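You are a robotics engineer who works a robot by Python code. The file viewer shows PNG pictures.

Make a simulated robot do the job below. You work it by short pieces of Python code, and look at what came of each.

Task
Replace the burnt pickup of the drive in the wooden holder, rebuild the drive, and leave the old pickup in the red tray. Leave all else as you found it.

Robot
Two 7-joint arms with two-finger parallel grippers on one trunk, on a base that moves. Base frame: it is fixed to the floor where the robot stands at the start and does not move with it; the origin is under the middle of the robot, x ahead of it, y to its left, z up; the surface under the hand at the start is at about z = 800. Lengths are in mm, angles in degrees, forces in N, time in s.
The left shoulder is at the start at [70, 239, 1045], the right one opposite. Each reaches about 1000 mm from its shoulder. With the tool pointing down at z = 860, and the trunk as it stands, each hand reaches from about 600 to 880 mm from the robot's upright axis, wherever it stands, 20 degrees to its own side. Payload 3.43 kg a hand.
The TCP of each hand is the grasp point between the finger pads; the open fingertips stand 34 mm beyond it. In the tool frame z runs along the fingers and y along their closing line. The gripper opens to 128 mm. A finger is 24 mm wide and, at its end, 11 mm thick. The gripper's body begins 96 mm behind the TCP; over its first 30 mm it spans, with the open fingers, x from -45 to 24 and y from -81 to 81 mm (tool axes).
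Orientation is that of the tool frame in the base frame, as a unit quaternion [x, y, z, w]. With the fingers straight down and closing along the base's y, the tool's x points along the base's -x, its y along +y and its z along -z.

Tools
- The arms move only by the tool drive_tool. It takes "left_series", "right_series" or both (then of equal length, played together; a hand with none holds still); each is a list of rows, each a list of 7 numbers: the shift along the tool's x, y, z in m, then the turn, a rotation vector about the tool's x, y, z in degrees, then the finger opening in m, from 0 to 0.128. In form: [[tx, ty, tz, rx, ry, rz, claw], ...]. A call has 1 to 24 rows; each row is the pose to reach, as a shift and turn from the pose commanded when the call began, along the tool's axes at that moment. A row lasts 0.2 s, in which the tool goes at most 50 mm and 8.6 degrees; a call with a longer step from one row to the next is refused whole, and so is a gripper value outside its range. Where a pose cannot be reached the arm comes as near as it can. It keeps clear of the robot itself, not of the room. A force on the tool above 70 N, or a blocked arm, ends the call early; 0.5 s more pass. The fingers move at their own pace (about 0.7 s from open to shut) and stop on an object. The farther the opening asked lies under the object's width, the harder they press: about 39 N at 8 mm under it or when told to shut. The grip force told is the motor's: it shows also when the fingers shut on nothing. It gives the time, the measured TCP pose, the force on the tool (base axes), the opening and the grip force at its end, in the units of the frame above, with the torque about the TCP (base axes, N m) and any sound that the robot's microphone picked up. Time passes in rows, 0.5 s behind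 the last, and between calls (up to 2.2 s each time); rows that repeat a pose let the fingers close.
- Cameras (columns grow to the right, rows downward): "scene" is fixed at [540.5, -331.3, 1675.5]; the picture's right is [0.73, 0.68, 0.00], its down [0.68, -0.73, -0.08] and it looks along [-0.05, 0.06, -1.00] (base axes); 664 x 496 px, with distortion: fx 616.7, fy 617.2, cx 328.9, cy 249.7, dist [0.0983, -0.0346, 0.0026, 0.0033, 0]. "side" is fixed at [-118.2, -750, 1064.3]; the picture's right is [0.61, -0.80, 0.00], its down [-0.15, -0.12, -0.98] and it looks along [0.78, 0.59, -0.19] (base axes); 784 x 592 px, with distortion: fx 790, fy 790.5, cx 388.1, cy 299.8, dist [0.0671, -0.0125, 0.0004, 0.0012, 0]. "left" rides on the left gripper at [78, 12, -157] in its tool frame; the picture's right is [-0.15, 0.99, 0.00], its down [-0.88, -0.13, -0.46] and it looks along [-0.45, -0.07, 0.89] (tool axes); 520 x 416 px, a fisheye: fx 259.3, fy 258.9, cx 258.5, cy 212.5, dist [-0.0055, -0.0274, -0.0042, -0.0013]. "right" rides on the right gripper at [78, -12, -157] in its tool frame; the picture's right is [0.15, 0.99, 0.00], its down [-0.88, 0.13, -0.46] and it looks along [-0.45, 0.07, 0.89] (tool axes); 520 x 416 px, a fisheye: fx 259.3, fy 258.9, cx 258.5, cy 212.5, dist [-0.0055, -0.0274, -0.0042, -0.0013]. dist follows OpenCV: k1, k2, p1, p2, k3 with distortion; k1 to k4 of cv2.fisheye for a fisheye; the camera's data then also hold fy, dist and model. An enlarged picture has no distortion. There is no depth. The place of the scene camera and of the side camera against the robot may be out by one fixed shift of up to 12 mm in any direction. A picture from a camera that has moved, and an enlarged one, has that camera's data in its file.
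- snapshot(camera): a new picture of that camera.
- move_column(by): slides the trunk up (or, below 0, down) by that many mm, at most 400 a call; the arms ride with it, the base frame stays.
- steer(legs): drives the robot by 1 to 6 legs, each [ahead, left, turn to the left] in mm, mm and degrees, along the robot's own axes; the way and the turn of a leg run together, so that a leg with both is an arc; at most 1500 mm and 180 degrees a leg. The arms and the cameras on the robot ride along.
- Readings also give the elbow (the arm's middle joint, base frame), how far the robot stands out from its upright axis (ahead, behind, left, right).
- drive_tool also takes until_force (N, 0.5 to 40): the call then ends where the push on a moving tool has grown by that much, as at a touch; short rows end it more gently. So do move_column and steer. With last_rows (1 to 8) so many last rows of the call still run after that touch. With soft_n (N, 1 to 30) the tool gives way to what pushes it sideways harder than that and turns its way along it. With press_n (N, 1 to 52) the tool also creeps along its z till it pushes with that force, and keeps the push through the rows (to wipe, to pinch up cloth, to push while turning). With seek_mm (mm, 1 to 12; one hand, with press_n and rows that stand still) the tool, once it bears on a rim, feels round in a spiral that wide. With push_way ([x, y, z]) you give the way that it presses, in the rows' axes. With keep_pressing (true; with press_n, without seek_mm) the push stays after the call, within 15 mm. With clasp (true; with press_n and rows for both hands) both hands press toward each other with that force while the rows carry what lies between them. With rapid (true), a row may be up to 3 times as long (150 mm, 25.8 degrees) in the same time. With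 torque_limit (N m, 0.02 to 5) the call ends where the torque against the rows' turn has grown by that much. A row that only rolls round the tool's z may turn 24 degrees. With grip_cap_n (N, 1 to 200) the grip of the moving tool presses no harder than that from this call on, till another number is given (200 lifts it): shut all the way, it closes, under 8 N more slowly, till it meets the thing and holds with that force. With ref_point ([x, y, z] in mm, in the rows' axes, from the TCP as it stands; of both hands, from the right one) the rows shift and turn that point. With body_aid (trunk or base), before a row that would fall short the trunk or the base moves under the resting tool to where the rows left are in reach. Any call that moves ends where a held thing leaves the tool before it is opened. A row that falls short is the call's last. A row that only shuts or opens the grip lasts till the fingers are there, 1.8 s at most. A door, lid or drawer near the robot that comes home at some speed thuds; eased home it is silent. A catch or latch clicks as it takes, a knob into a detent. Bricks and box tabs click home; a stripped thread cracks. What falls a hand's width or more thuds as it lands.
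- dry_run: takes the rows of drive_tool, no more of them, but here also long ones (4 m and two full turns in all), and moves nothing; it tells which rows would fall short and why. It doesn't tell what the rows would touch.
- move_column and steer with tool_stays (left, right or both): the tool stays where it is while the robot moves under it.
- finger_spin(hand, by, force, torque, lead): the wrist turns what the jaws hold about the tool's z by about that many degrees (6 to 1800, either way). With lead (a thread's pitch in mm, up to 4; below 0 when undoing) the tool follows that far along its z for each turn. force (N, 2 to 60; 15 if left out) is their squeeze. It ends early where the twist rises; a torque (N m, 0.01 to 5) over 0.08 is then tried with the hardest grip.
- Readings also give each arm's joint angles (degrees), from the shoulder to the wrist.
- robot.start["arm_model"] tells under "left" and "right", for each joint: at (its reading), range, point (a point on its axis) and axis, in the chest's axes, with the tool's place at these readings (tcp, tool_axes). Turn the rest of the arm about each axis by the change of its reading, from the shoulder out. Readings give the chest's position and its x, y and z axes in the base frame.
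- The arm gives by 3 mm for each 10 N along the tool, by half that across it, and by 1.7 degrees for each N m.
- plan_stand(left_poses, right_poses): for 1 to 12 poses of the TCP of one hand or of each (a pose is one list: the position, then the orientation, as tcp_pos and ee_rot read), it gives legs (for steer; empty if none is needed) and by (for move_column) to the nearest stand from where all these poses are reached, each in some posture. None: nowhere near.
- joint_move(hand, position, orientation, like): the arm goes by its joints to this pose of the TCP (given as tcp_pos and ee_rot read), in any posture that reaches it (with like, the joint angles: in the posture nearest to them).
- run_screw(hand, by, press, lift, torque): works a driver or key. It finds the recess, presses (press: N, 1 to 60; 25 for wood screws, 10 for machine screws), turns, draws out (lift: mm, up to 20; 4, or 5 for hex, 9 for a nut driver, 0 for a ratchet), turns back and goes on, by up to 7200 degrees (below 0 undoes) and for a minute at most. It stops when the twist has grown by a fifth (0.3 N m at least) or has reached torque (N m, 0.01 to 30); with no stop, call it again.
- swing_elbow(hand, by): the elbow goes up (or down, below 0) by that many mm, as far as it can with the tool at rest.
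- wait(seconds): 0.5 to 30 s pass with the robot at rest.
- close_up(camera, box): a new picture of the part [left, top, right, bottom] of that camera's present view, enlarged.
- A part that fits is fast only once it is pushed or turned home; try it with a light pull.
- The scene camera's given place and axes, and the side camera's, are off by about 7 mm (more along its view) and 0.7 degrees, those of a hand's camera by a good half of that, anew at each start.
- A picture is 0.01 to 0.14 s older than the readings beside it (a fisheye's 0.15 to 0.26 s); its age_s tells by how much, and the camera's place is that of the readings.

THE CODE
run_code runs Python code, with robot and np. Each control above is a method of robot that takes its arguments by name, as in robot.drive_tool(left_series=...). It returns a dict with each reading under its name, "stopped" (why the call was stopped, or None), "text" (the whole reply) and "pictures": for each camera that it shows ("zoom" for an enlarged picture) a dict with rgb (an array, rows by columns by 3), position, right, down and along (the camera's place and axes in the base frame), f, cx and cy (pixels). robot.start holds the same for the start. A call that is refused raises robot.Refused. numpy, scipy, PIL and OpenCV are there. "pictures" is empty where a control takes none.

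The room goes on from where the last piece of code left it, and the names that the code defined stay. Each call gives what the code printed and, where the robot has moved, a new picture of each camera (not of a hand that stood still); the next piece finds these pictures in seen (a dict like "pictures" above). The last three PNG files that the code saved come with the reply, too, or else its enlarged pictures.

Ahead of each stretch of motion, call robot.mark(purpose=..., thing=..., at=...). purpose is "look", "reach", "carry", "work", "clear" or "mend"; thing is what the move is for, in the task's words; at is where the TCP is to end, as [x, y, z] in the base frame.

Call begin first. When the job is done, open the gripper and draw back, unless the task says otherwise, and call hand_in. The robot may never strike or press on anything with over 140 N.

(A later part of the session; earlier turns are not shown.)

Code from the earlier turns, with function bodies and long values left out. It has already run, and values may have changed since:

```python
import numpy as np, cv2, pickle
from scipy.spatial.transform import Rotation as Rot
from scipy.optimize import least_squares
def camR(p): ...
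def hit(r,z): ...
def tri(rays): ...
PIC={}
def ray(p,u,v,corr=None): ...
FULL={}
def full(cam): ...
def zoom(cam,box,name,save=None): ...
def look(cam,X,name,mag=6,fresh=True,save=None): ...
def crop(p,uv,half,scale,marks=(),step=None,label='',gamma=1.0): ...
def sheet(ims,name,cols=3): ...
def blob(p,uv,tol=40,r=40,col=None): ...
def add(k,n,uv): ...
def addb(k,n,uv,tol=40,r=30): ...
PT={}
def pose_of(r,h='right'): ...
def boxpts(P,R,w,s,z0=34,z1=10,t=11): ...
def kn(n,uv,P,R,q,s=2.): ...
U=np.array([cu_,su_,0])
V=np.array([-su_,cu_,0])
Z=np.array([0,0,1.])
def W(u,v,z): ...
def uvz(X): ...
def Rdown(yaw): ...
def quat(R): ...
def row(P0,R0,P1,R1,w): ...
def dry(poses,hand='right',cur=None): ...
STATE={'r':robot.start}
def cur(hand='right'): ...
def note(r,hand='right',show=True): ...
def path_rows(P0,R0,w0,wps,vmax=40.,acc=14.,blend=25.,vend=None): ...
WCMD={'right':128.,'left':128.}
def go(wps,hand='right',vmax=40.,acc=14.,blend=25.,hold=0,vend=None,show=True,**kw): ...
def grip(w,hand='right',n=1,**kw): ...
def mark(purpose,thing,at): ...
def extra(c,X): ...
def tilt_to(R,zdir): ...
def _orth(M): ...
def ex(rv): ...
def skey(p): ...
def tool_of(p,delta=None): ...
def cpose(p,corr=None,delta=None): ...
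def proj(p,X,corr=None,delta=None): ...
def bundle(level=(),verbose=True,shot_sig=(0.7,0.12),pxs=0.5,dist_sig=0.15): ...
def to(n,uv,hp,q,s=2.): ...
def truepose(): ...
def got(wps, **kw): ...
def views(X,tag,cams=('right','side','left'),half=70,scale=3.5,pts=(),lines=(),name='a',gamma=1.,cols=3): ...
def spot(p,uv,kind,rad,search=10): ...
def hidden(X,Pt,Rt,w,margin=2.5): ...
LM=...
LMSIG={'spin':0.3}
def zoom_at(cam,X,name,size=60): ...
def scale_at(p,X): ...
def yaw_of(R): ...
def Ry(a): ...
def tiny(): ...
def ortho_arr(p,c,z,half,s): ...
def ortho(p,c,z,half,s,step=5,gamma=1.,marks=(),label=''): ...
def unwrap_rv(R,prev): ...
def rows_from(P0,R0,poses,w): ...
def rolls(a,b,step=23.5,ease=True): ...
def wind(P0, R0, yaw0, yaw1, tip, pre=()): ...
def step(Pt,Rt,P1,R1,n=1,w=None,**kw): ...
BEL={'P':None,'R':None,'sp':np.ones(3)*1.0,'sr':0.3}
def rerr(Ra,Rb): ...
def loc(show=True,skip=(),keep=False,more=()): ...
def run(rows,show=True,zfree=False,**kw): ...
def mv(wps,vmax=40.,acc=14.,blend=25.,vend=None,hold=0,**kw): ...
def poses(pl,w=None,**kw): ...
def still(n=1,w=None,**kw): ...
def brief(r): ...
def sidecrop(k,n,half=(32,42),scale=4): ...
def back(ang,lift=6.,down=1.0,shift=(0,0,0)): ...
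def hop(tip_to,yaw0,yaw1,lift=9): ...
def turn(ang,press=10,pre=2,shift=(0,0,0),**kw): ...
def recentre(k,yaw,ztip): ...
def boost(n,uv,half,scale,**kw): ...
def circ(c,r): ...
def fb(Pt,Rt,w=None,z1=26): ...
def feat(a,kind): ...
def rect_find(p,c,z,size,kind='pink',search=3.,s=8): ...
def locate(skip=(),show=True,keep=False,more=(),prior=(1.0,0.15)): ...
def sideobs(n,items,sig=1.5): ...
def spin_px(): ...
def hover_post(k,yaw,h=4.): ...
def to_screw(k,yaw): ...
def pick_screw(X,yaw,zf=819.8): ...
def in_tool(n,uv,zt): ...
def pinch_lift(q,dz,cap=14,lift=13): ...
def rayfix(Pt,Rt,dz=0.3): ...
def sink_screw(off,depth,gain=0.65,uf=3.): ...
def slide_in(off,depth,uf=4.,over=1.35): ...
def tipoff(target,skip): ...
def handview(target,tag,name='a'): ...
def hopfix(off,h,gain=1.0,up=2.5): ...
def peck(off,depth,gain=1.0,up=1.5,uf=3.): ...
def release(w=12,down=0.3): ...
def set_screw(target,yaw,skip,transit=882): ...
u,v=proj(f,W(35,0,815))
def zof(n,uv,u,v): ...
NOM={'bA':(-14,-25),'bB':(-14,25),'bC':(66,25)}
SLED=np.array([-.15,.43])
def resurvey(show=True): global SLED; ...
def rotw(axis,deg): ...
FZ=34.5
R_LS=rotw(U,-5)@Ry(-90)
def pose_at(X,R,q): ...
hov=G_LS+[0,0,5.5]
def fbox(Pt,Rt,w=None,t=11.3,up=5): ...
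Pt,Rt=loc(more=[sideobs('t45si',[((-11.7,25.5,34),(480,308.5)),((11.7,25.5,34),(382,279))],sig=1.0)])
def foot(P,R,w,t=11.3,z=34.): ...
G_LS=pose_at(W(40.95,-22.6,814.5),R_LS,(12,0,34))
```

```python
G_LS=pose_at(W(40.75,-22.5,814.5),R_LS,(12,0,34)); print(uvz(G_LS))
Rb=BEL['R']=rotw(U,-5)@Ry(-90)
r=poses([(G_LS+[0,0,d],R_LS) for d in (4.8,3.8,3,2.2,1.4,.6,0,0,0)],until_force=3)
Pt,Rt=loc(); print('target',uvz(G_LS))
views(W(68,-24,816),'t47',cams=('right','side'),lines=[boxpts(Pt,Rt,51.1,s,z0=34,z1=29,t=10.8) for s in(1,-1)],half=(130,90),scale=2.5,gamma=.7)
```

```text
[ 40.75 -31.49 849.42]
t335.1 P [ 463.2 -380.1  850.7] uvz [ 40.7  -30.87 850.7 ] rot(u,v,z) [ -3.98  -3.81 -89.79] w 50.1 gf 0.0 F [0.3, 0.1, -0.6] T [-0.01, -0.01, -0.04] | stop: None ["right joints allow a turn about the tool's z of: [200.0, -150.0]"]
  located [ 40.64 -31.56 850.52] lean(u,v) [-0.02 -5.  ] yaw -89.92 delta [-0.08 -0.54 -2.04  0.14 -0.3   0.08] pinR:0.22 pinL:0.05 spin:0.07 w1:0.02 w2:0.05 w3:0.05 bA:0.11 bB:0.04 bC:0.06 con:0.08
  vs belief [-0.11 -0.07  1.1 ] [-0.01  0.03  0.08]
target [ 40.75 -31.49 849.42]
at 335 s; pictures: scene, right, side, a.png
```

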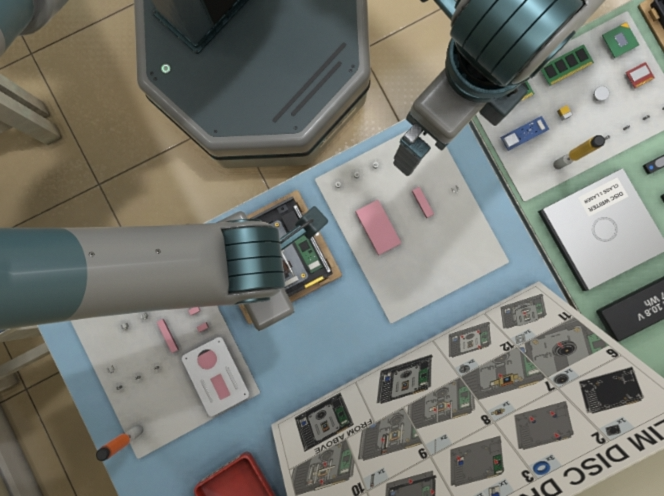

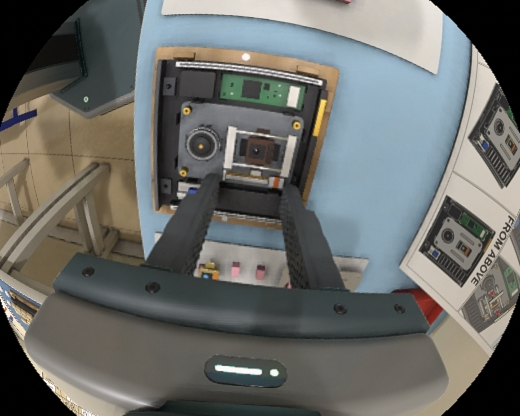

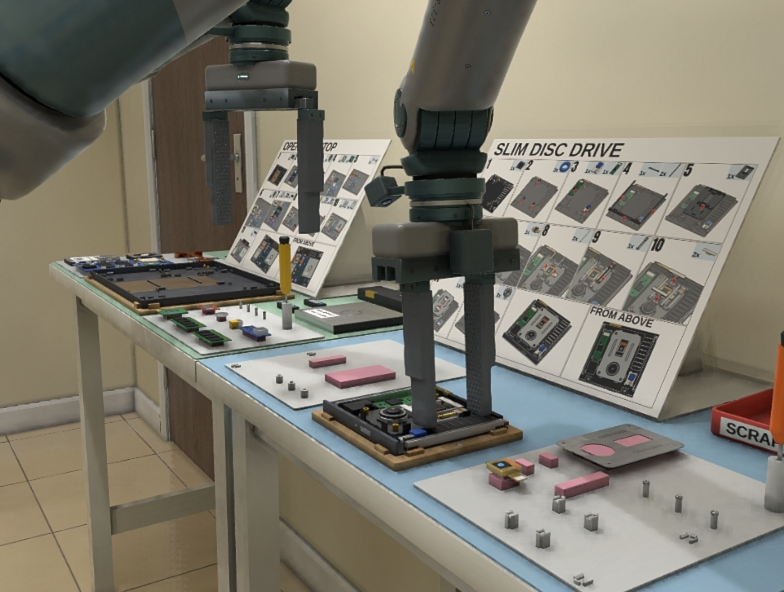

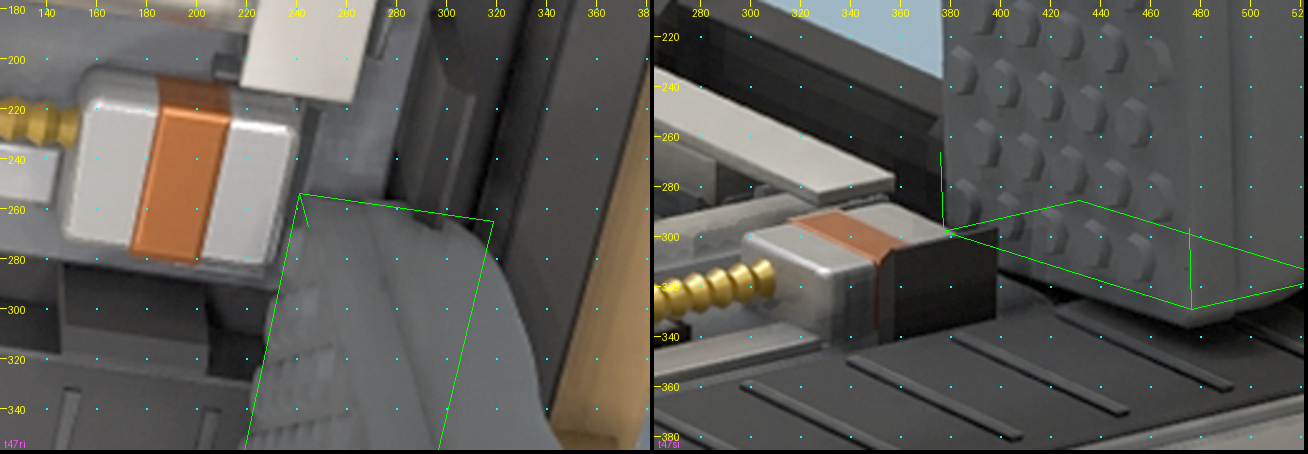

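```python
BEL['P']=BEL['P']-[0,0,1.1]
P1=BEL['P']+0.8*U; R0=BEL['R']
r=run(rows_from(BEL['P'],R0,[(P1,R0)]*5,0),grip_cap_n=22)
LS_GRIP=loc(); BEL['P']=BEL['P']-[0,0,.9]; P0=BEL['P']
mark('carry','lead screw to its foam rest',W(52.3,-188.5,848))
r=poses([(P0+[0,0,d],BEL['R']) for d in (.7,1.5,2.5,3.5,5,7,9,9,9)],until_force=10)
Pt,Rt=loc()
zoom('side',[350,365,480.7,463.5],'d48',save='a')
```

```text
t336.5 P [ 463.1 -381.1  849.7] uvz [ 40.95 -31.84 849.7 ] rot(u,v,z) [ -3.75  -3.64 -89.79] w 46.7 gf 19.1 F [-0.5, 0.5, 1.0] T [0.02, 0.03, 0.03] | stop: None ["right joints allow a turn about the tool's z of: [200.0, -150.0]"]
  located [ 41.42 -31.43 850.55] lean(u,v) [-0.04 -4.94] yaw -89.90 delta [ 0.72 -0.17 -1.7  -0.05 -0.26 -0.02] pinR:0.18 pinL:0.16 spin:0.13 w1:0.02 w2:0.07 w3:0.06 bA:0.07 bB:0.05 bC:0.02 con:0.08
  vs belief [-0.03  0.13  1.14] [0.06 0.03 0.02]
t338.5 P [ 463.2 -381.3  860.5] uvz [ 41.11 -31.99 860.5 ] rot(u,v,z) [ -3.98  -3.81 -89.79] w 46.7 gf 18.9 F [0.0, -0.5, -0.7] T [-0.03, 0.01, -0.01] | stop: None ["right joints allow a turn about the tool's z of: [200.0, -150.0]"]
  located [ 41.4 -30.8 859.9] lean(u,v) [-0.05 -4.93] yaw -89.94 delta [ 1.49 -0.73 -2.   -0.04 -0.17  0.17] pinR:0.29 pinL:0.17 spin:1.14 w1:0.31 w2:0.31 w3:0.32 bA:0.35 bC:2.71 con:0.30
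  vs belief [-0.02  0.63  1.25] [ 0.01  0.01 -0.04]
at 339 s; pictures: scene, right, side, a.png
```

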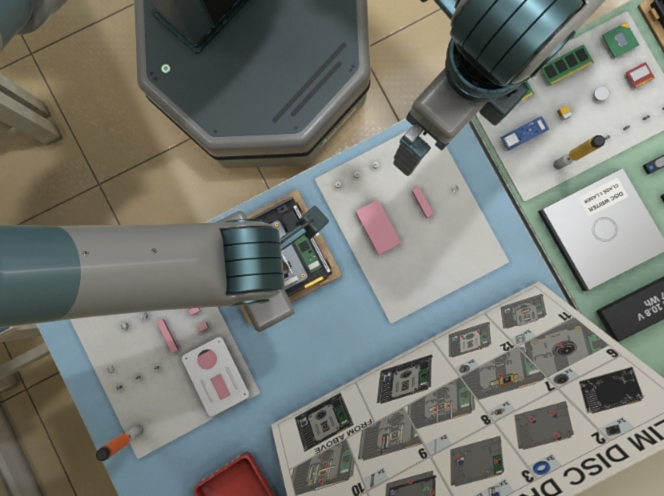

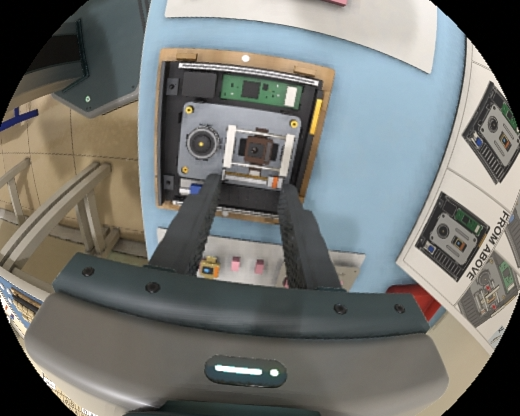

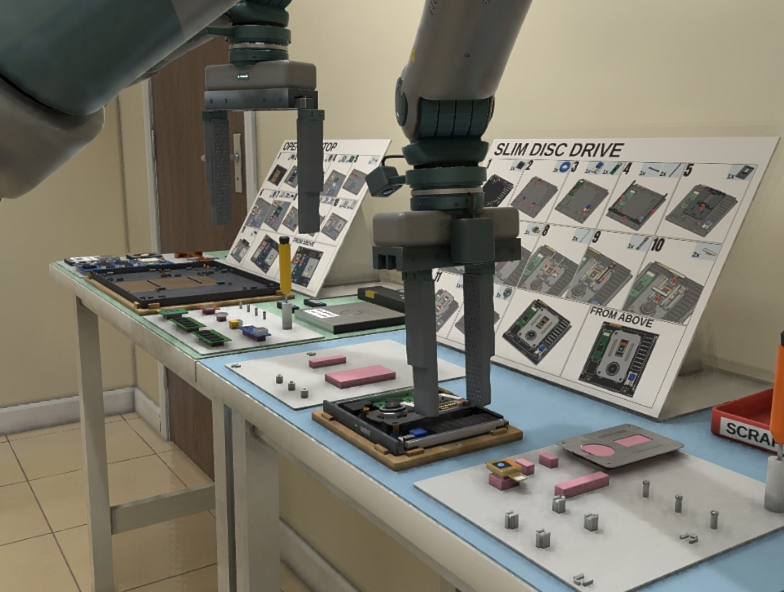

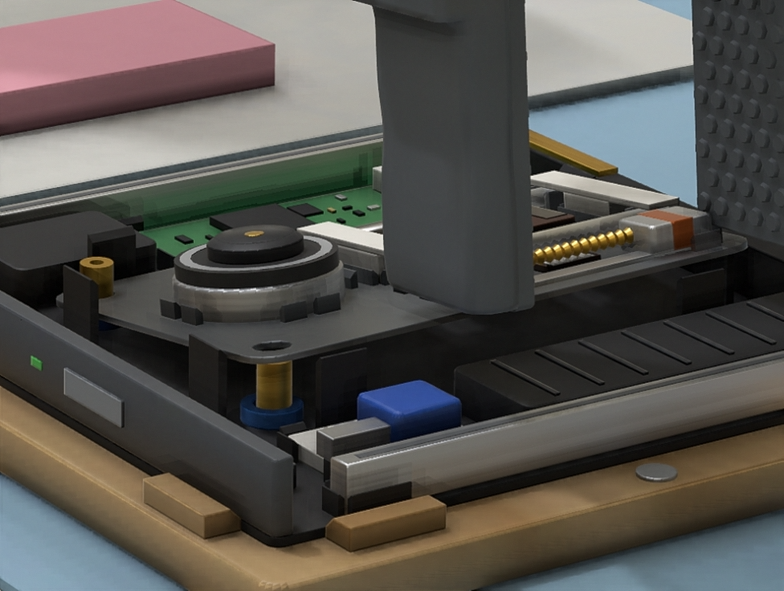

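```python
look('right',W(-14,-25,819),'r49a',mag=6); look('right',W(26,20,815),'r49b',mag=3,fresh=False)
f=full('left'); u,v=proj(f,W(25,0,815)); zoom('left',[u-28,v-28,u+28,v+28],'l49')
sheet([crop('r49a',proj('r49a',W(-14,-25,819)),110,2.4,gamma=.7),crop('r49b',(260,260),260,1.1,gamma=.7),crop('l49',(260,260),260,1.1,gamma=.7)],'a')
crop('d48',(200,330),(180,110),3,gamma=.7,step=20).save('b.png')
```

```text
at 339 s; pictures: a.png, b.png
```

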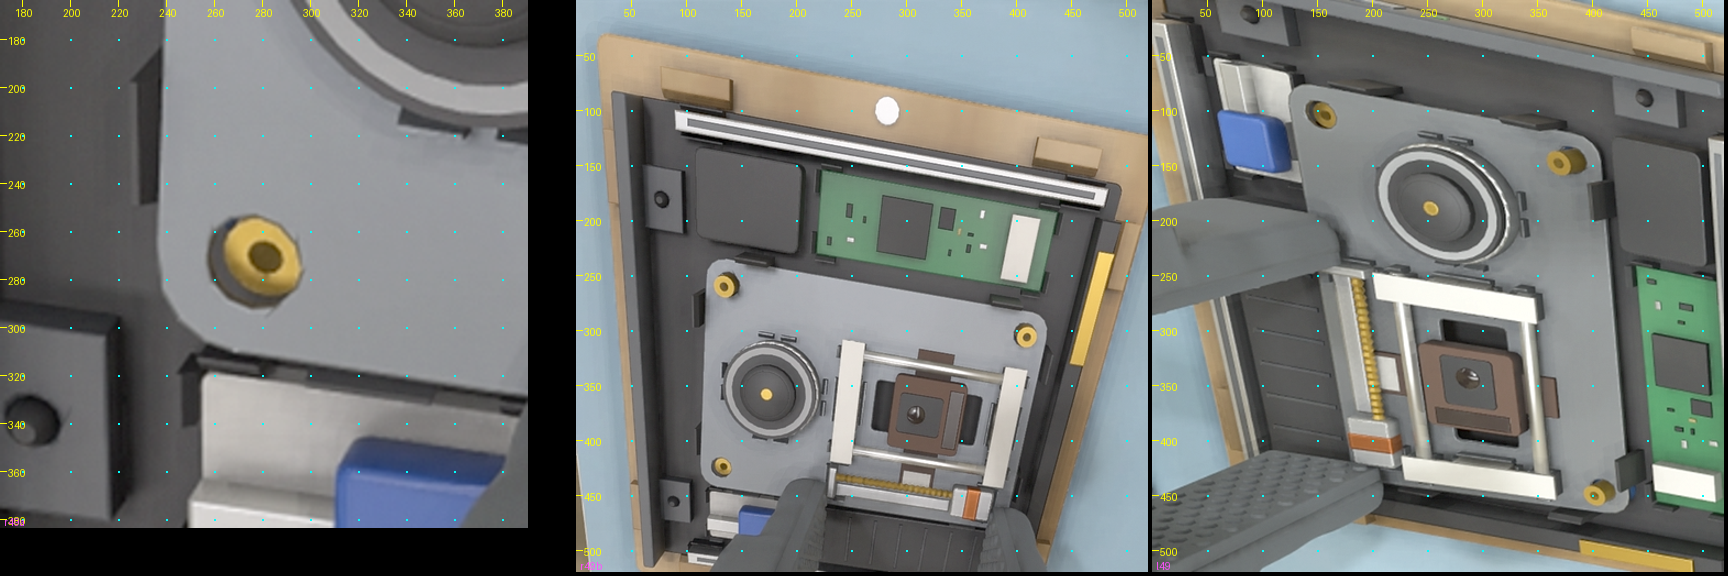

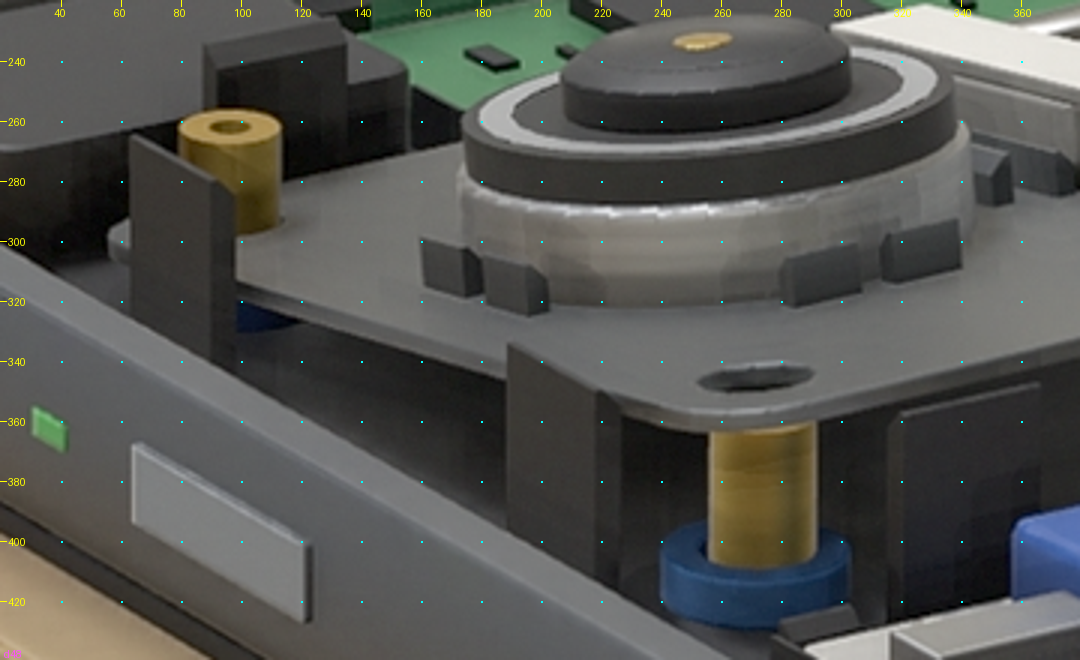

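```python
mark('mend','sled back on its bosses',G_LS)
BEL['P']=BEL['P']-[0,0,1.1]; P0=BEL['P']; R0=BEL['R']
r=poses([(P0-[0,0,d]-min(d/3,1)*0.3*V,R0) for d in (.7,1.4,2.1,2.8,3.6,4.6,5.8,7,8,8.8,9.4,9.8,9.8)],until_force=4)
Pt,Rt=loc()
zoom('side',[350,365,480.7,463.5],'d50'); sheet([crop('d50',(392,295),(392,200),1.3,gamma=.8)],'a')
```

```text
t341.3 P [ 463.9 -381.7  850.3] uvz [ 41.91 -32.13 850.3 ] rot(u,v,z) [ -3.88  -3.66 -89.79] w 46.7 gf 18.8 F [0.0, 0.2, -0.7] T [0.04, 0.02, -0.03] | stop: None ["right joints allow a turn about the tool's z of: [200.0, -150.0]"]
  located [ 41.5  -31.21 850.83] lean(u,v) [-0.07 -4.96] yaw -89.92 delta [ 1.43  0.14 -0.72 -0.11 -0.19 -0.11] pinR:0.46 pinL:0.26 spin:0.15 w1:0.13 w2:0.15 w3:0.17 bA:0.12 bB:0.13 bC:0.11 con:0.24
  vs belief [ 0.1  -0.11  1.83] [-0.03  0.02  0.02]
at 341 s; pictures: scene, right, side, a.png
```

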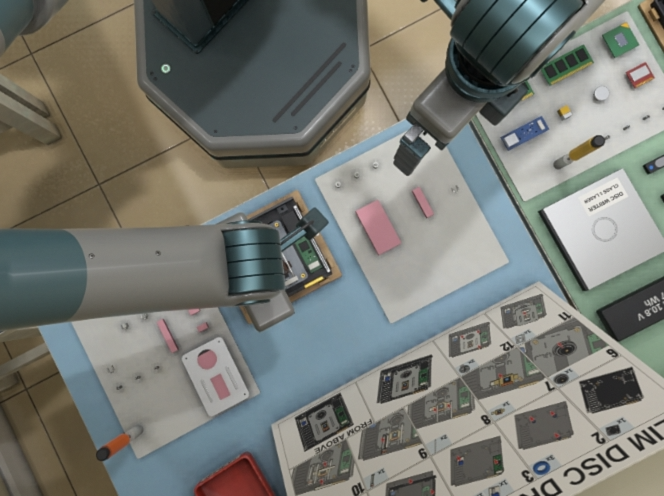

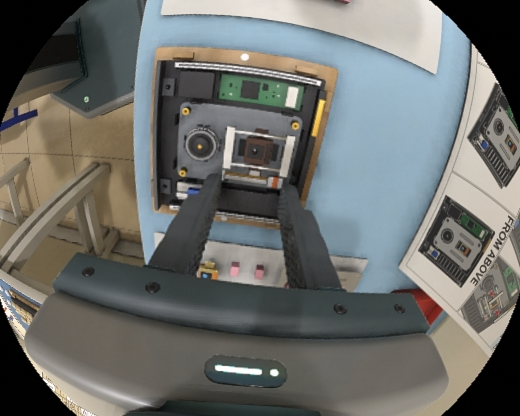

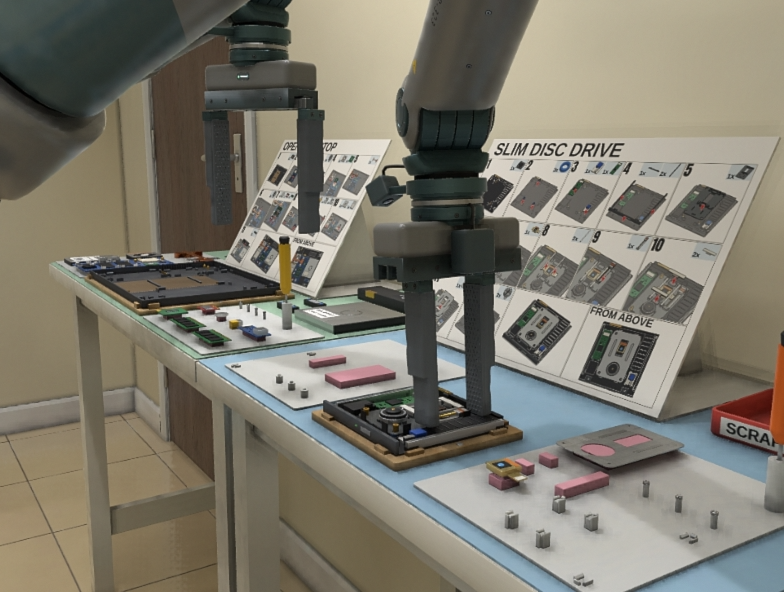

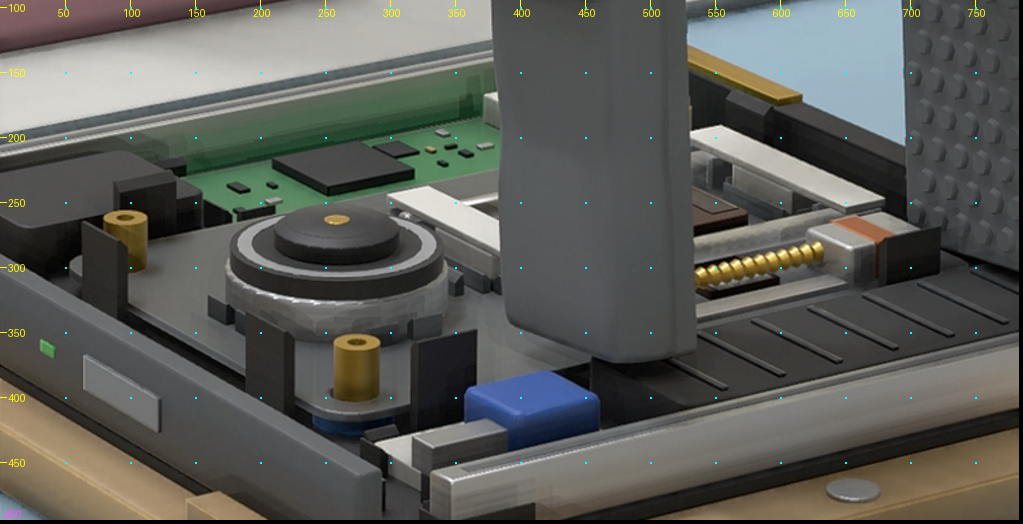

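```python
def Rslant(head,el):
    h=np.cos(np.radians(head))*U+np.sin(np.radians(head))*V; e=np.radians(el)
    z=-h*np.cos(e)-Z*np.sin(e); x=-h*np.sin(e)+Z*np.cos(e); return np.array([x,np.cross(z,x),z]).T
R_H=Rslant(110,28); HUB=PT['spin'].copy()
P_H=pose_at(HUB+[0,0,0.0],R_H,(-12,0,34)); print(P_H)
Pl,Rl=cur('left')
pre=P_H-R_H[:,2]*90+[0,0,10]
Rm=Rot.from_rotvec(Rot.from_matrix(R_H@Rl.T).as_rotvec()*0.6).as_matrix()@Rl
wps=[(np.array([470,-140,960.]),Rm,40),(pre,R_H,0),(P_H+[0,0,8],R_H,0)]
rowsL=path_rows(Pl,Rl,128,wps,40,14,30,4); print(len(rowsL),pre,np.degrees(np.linalg.norm(Rot.from_matrix(R_H@Rl.T).as_rotvec())))
print(robot.dry_run(left_series=rowsL)['text'])
print('yellow driver',tri([ray(FULL['scene'],597,141),ray(FULL['side'],284,238)]))
tiny()
```

```text
[ 435.48 -312.15  848.78]
20 [ 435.66 -232.68  901.03] 105.23113989291566
every row is in reach
yellow driver (array([662.36,  21.27, 929.66]), [0.5214056385327877, 0.5214056385329173])
at 341 s; pictures: scene, side, t.png
```

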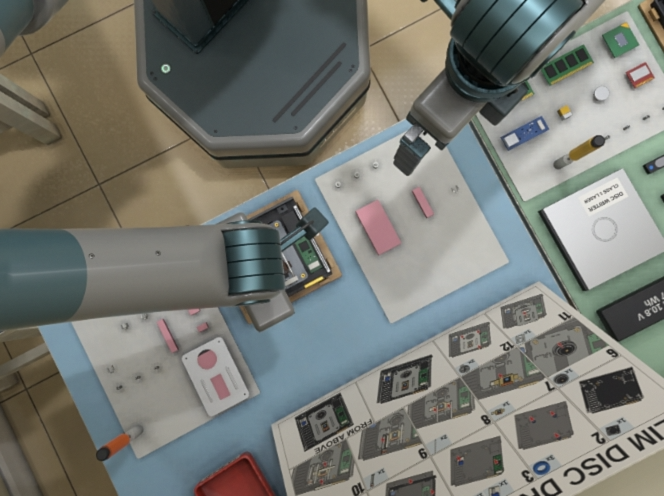

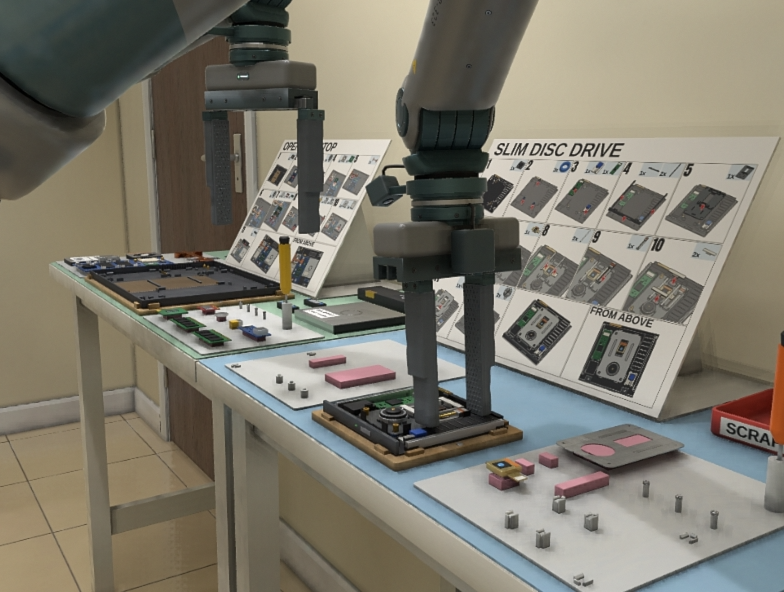

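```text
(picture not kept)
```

```python
mark('reach','sled, to hold it down',P_H)
r=robot.drive_tool(left_series=rowsL+[rowsL[-1]]*2,grip_cap_n=15); WCMD['left']=0; note(r,'left'); print(r['left_joint angles'],r['left_elbow'])
Pl,Rl=cur('left')
edge=[Pl+Rl@[-12,-11,34],Pl+Rl@[-12,11,34]]
views(HUB+[0,0,5],'t51',cams=('right','side'),pts=[HUB],lines=[edge],half=(150,110),scale=2.2,gamma=.7)
```

```text
t346.3 P [ 435.3 -314.6  858.6] uvz [ -8.04  21.03 858.6 ] rot(u,v,z) [-58.57  40.91  97.92] w 31.8 gf 0.2 F [-1.1, -0.4, 0.5] T [-0.01, 0.0, 0.04] | stop: None ["left joints allow a turn about the tool's z of: [250.0, -160.0]"]
[70.6, 2.1, -81.5, 108.7, -123.6, 43.1, 18.8] [477.5, 221.2, 905.6]
at 347 s; pictures: scene, left, side, a.png
```

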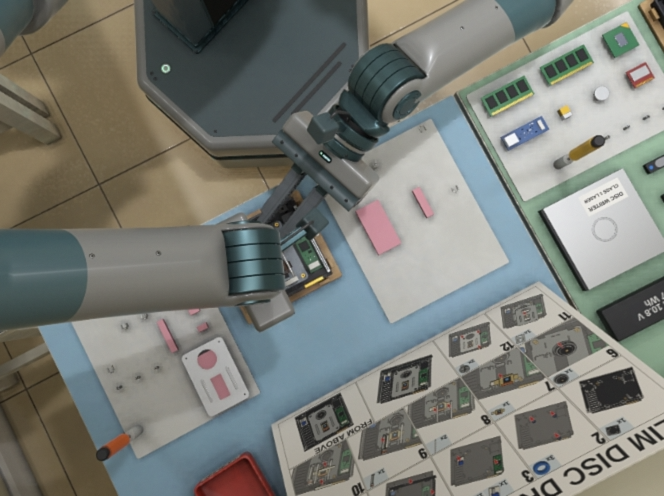

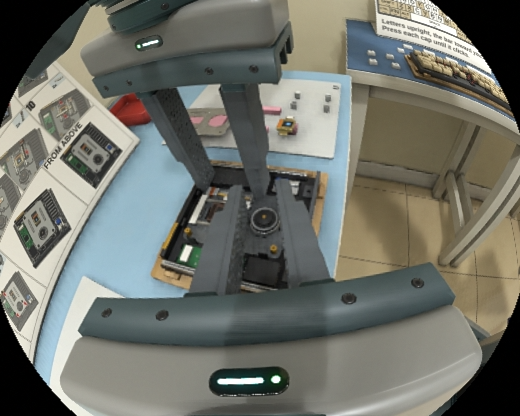

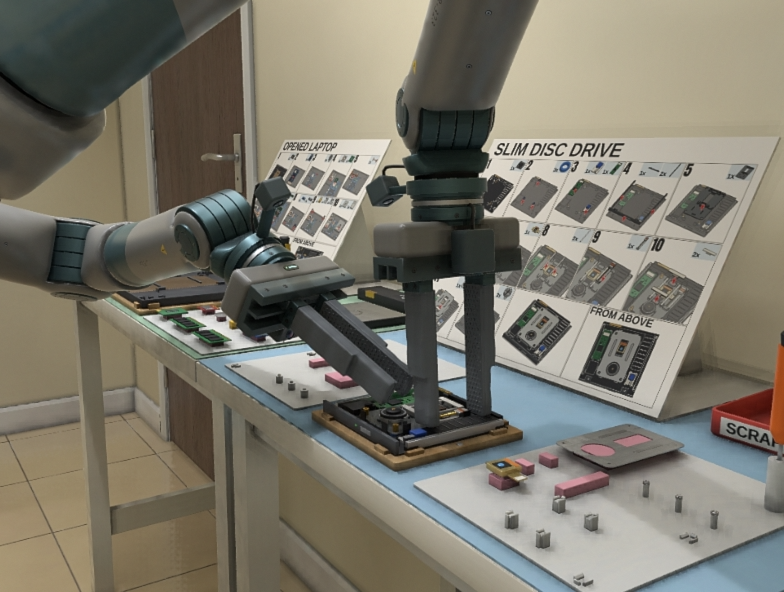

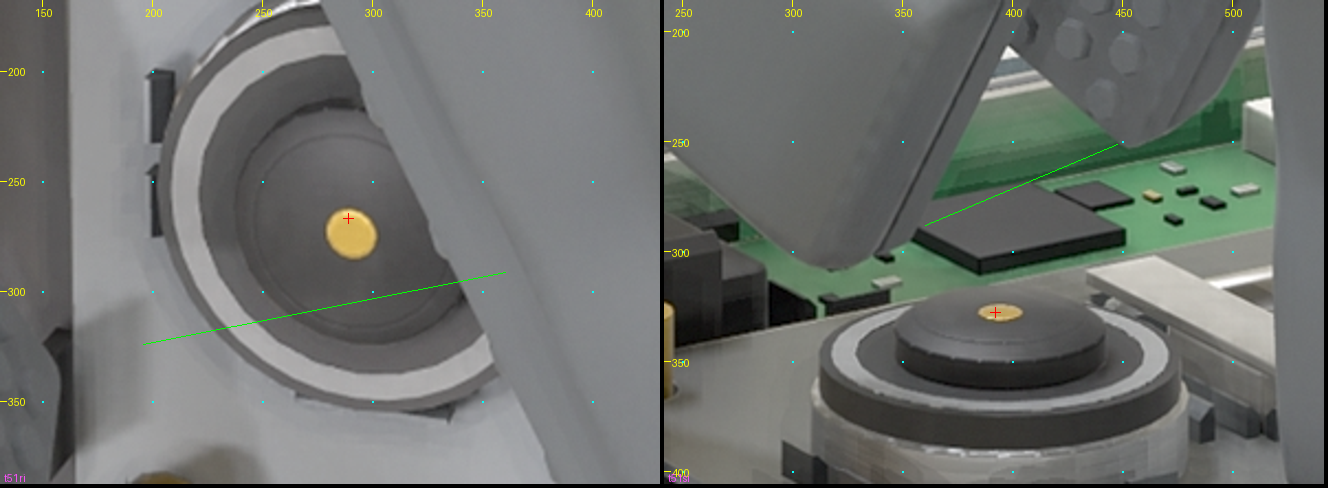

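```python
f=full('left'); look('left',HUB,'l52',fresh=False); c,a=spot('l52',proj('l52',HUB),'gold',10,50); print(c,a)
Plc,Rlc=tool_of('l52'); o,d=ray('l52',*c); ot=Rlc.T@(o-Plc); dt=Rlc.T@d
def resL(x):
    hub=Rl.T@(HUB-x); return np.r_[np.cross(hub-ot,dt)/.3,(proj('t51si',x+Rl@[-11.7,0,34])-[392.5,281])/3,(x-Pl)/3]
PL=least_squares(resL,Pl).x; print(uvz(PL),uvz(Pl),'edge',uvz(PL+Rl@[-11.7,0,34]))
tgt=pose_at(HUB+1.0*U+[0,0,2.5],Rl,(-11.7,0,34))
rows=rows_from(PL,Rl,[(PL+(tgt-PL)*t,Rl) for t in (.2,.5,.8,1,1)],0)
r=note(robot.drive_tool(left_series=rows,grip_cap_n=200),'left')
dn=[float(x) for x in Rl.T@np.array([0,0,-1.])]
mark('work','sled, held down',P_H)
r=note(robot.drive_tool(left_series=[[0,0,0,0,0,0,0]]*5,press_n=20,push_way=dn),'left'); print(r['right_ft_force'],r['left_elbow'])
zoom('side',[350,365,480.7,463.5],'d53'); sheet([crop('d53',(392,295),(392,200),1.3,gamma=.8)],'a')
```

```text
[253.87 239.13] 8.321247100830078
[ -8.53  21.63 857.1 ] [ -8.04  21.03 858.6 ] edge [ -0.11  -1.31 830.72]
t349.9 P [ 434.5 -311.   853.9] uvz [-10.03  24.14 853.9 ] rot(u,v,z) [-58.55  41.02  97.73] w 0.3 gf 0.0 F [-0.6, 0.4, 0.0] T [-0.01, 0.03, 0.05] | stop: None ["left joints allow a turn about the tool's z of: [250.0, -160.0]"]
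t351.1 P [ 433.9 -312.1  848.7] uvz [-10.21  22.9  848.7 ] rot(u,v,z) [-60.01  41.8   96.78] w 0.3 gf 0.1 F [-0.2, 0.8, 19.5] T [-0.5, 0.01, -0.06] | stop: None ["left joints allow a turn about the tool's z of: [250.0, -160.0]"]
[1.4, -1.0, 0.0] [470.4, 230.2, 887.2]
at 351 s; pictures: scene, left, side, a.png
```

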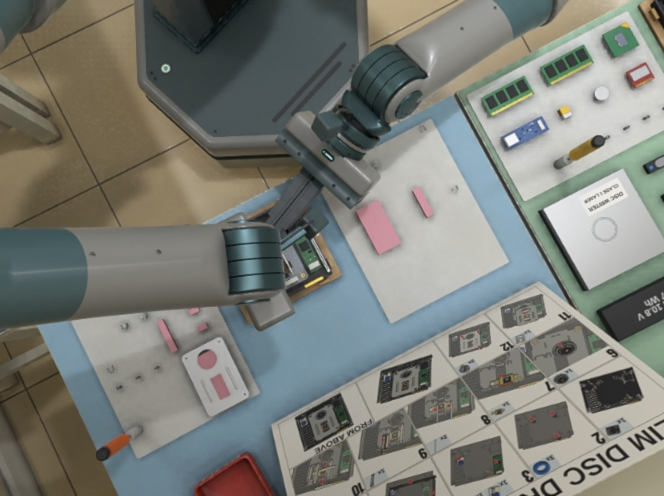

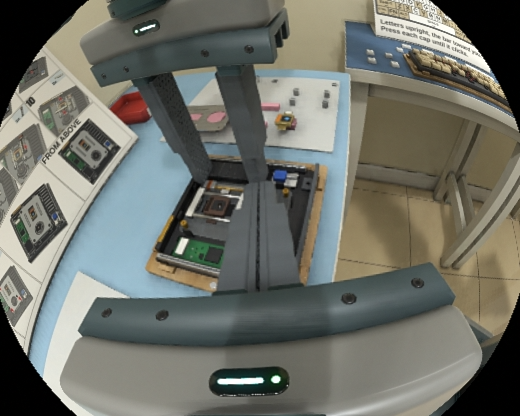

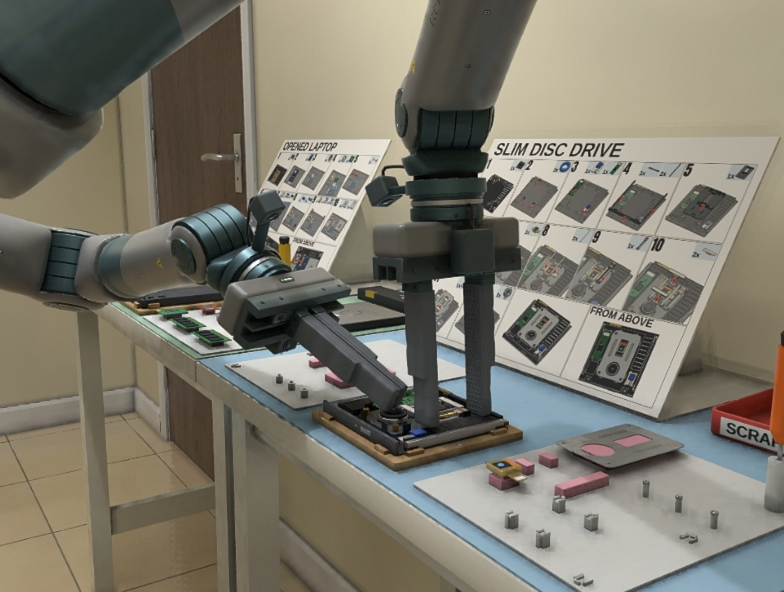

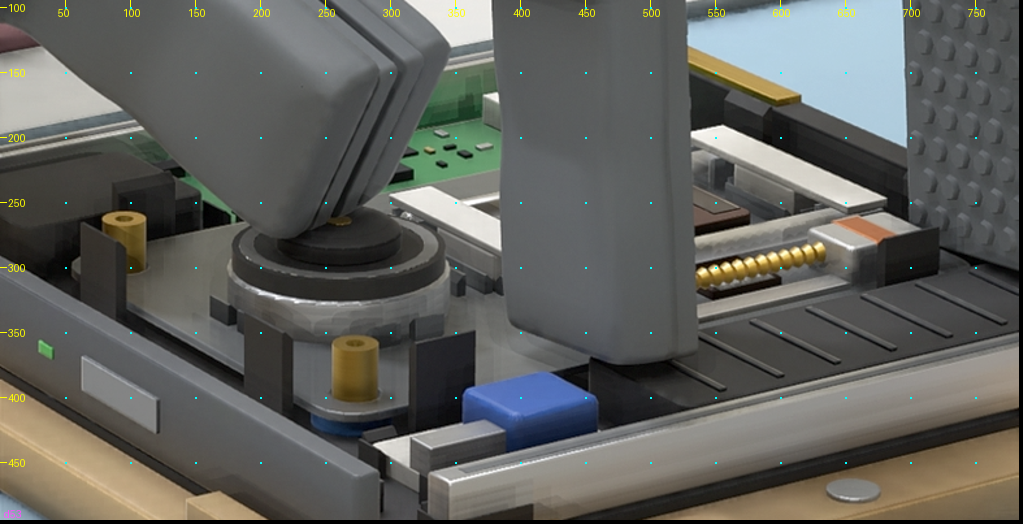

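```python
mark('work','lead screw',G_LS+[0,0,10])
P0=BEL['P']=BEL['P']-[0,0,1.1]; R0=BEL['R']
r=poses([(P0+[0,0,d],R0) for d in (.5,1,1.5,2,2.5,3,3.5,4,4.5,4.5,4.5)],until_force=6); print(r['left_ft_force'],r['text'].split('\n')[-3:])
zoom('side',[350,365,480.7,463.5],'d54'); sheet([crop('d54',(392,295),(392,200),1.3,gamma=.8)],'a')
```

```text
t353.9 P [ 464.5 -380.9  855.7] uvz [ 42.19 -31.17 855.7 ] rot(u,v,z) [ -3.85  -3.78 -89.86] w 46.7 gf 19.1 F [-0.1, 0.0, 0.3] T [0.0, 0.01, 0.0] | stop: None ["right joints allow a turn about the tool's z of: [200.0, -150.0]", 'heard: pop']
[-1.1, -0.2, 19.0] ['chest position: [2.6, -0.9, 1042.3]', 'chest axes: [[1.0, 0.0, -0.0024], [0.0, 1.0, 0.0009], [0.0024, -0.0009, 1.0]]', 'heard: pop']
at 354 s; pictures: scene, right, side, a.png
```

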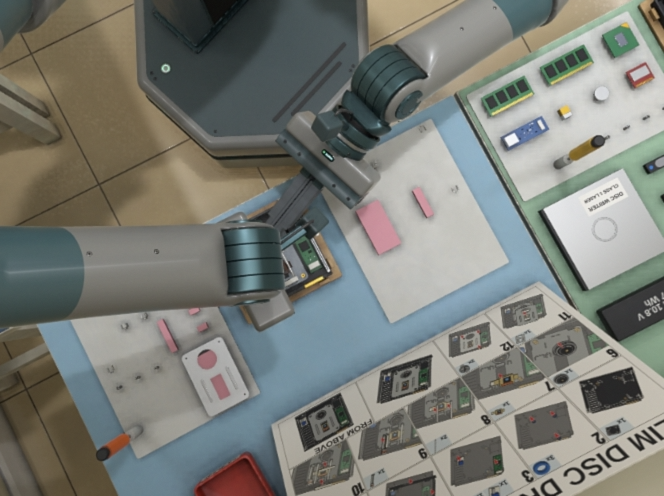

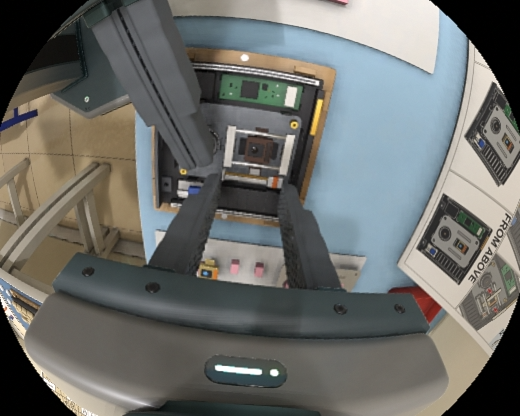

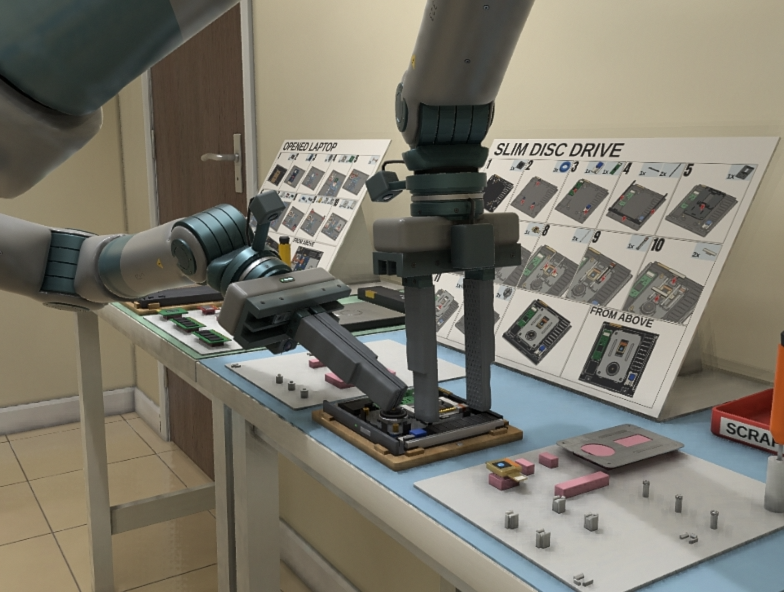

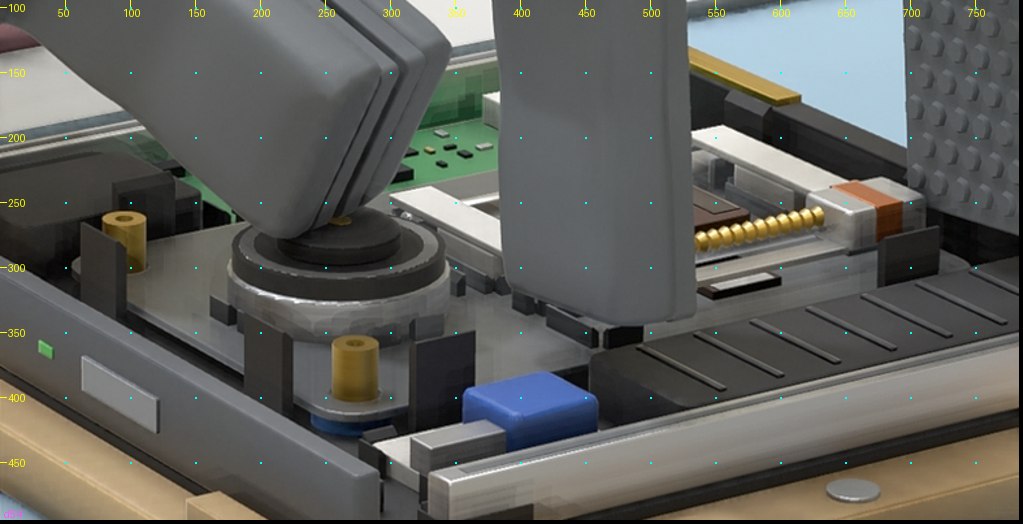

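```python
for k in ('bA','bB','spin'): LM.pop(k,None)
mark('carry','lead screw to its foam rest',W(52.2,-188.4,848))
P0=BEL['P']; tg=W(52.2,-188.4,847.9)
r=mv([(P0+[0,0,17],None,0),(np.r_[tg[:2],870],R_LS,0),(tg+[0,0,4],R_LS,0)],blend=[9,12],vend=3,hold=3)
Pt,Rt=loc()
look('right',W(52,-179.5,815),'r55',mag=4.5,fresh=False); look('side',W(52,-179.5,812),'d55')
sheet([ortho('r55',(52,-179.5),Pt[2]-34.3,(30,14),10,step=5,gamma=.8),crop('d55',(392,295),(280,150),1.5,gamma=.8)],'a')
```

```text
t356.1 P [ 418.3 -532.9  850.1] uvz [  51.13 -189.79  850.1 ] rot(u,v,z) [ -3.78  -4.16 -89.85] w 46.7 gf 19.0 F [-0.4, -0.4, 0.8] T [-0.01, 0.01, -0.02] | stop: None ["right joints allow a turn about the tool's z of: [230.0, -130.0]"]
  located [  51.57 -188.39  850.61] lean(u,v) [ 0.1  -4.98] yaw -89.86 delta [ 1.1  -0.73 -0.42  0.11 -0.17  0.  ] pinR:0.09 f1:0.05 f2:0.21
  vs belief [-0.63  0.01 -1.29] [ 0.02 -0.09  0.14]
at 356 s; pictures: scene, right, side, a.png
```

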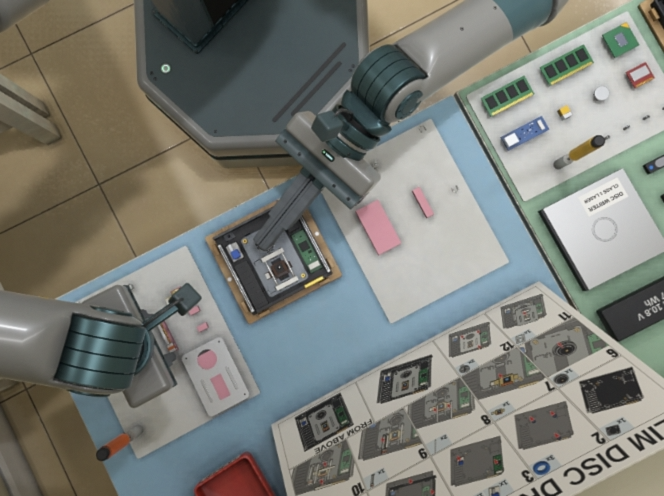

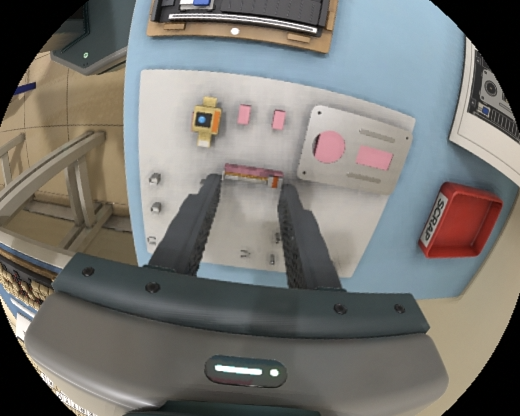

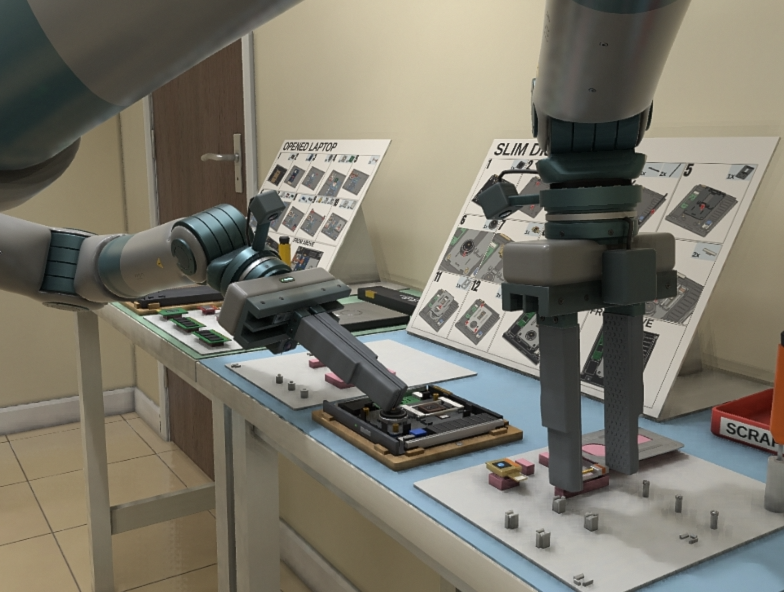

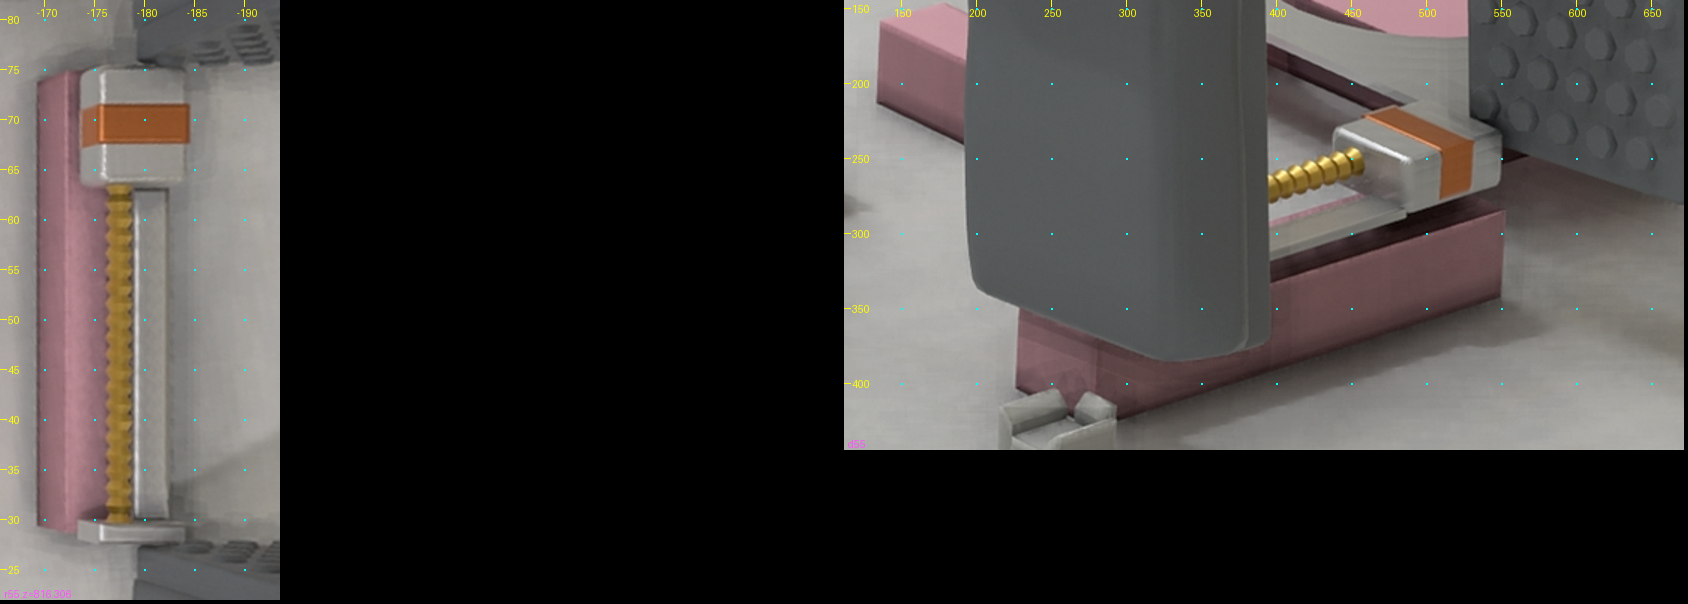

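```python
sheet([ortho('s0e',(-10,-210),813.0,(34,26),10,step=5,gamma=1.2),ortho('d0e',(-10,-210),813.0,(34,26),10,step=5),ortho('r0c',(5,-210),813.0,(19,26),10,step=5)],'a')
sheet([crop('d0e',(440,145),(55,65),5,step=10),crop('d0e',(160,235),(55,65),5,step=10)],'b')
```

```text
at 356 s; pictures: a.png, b.png
```

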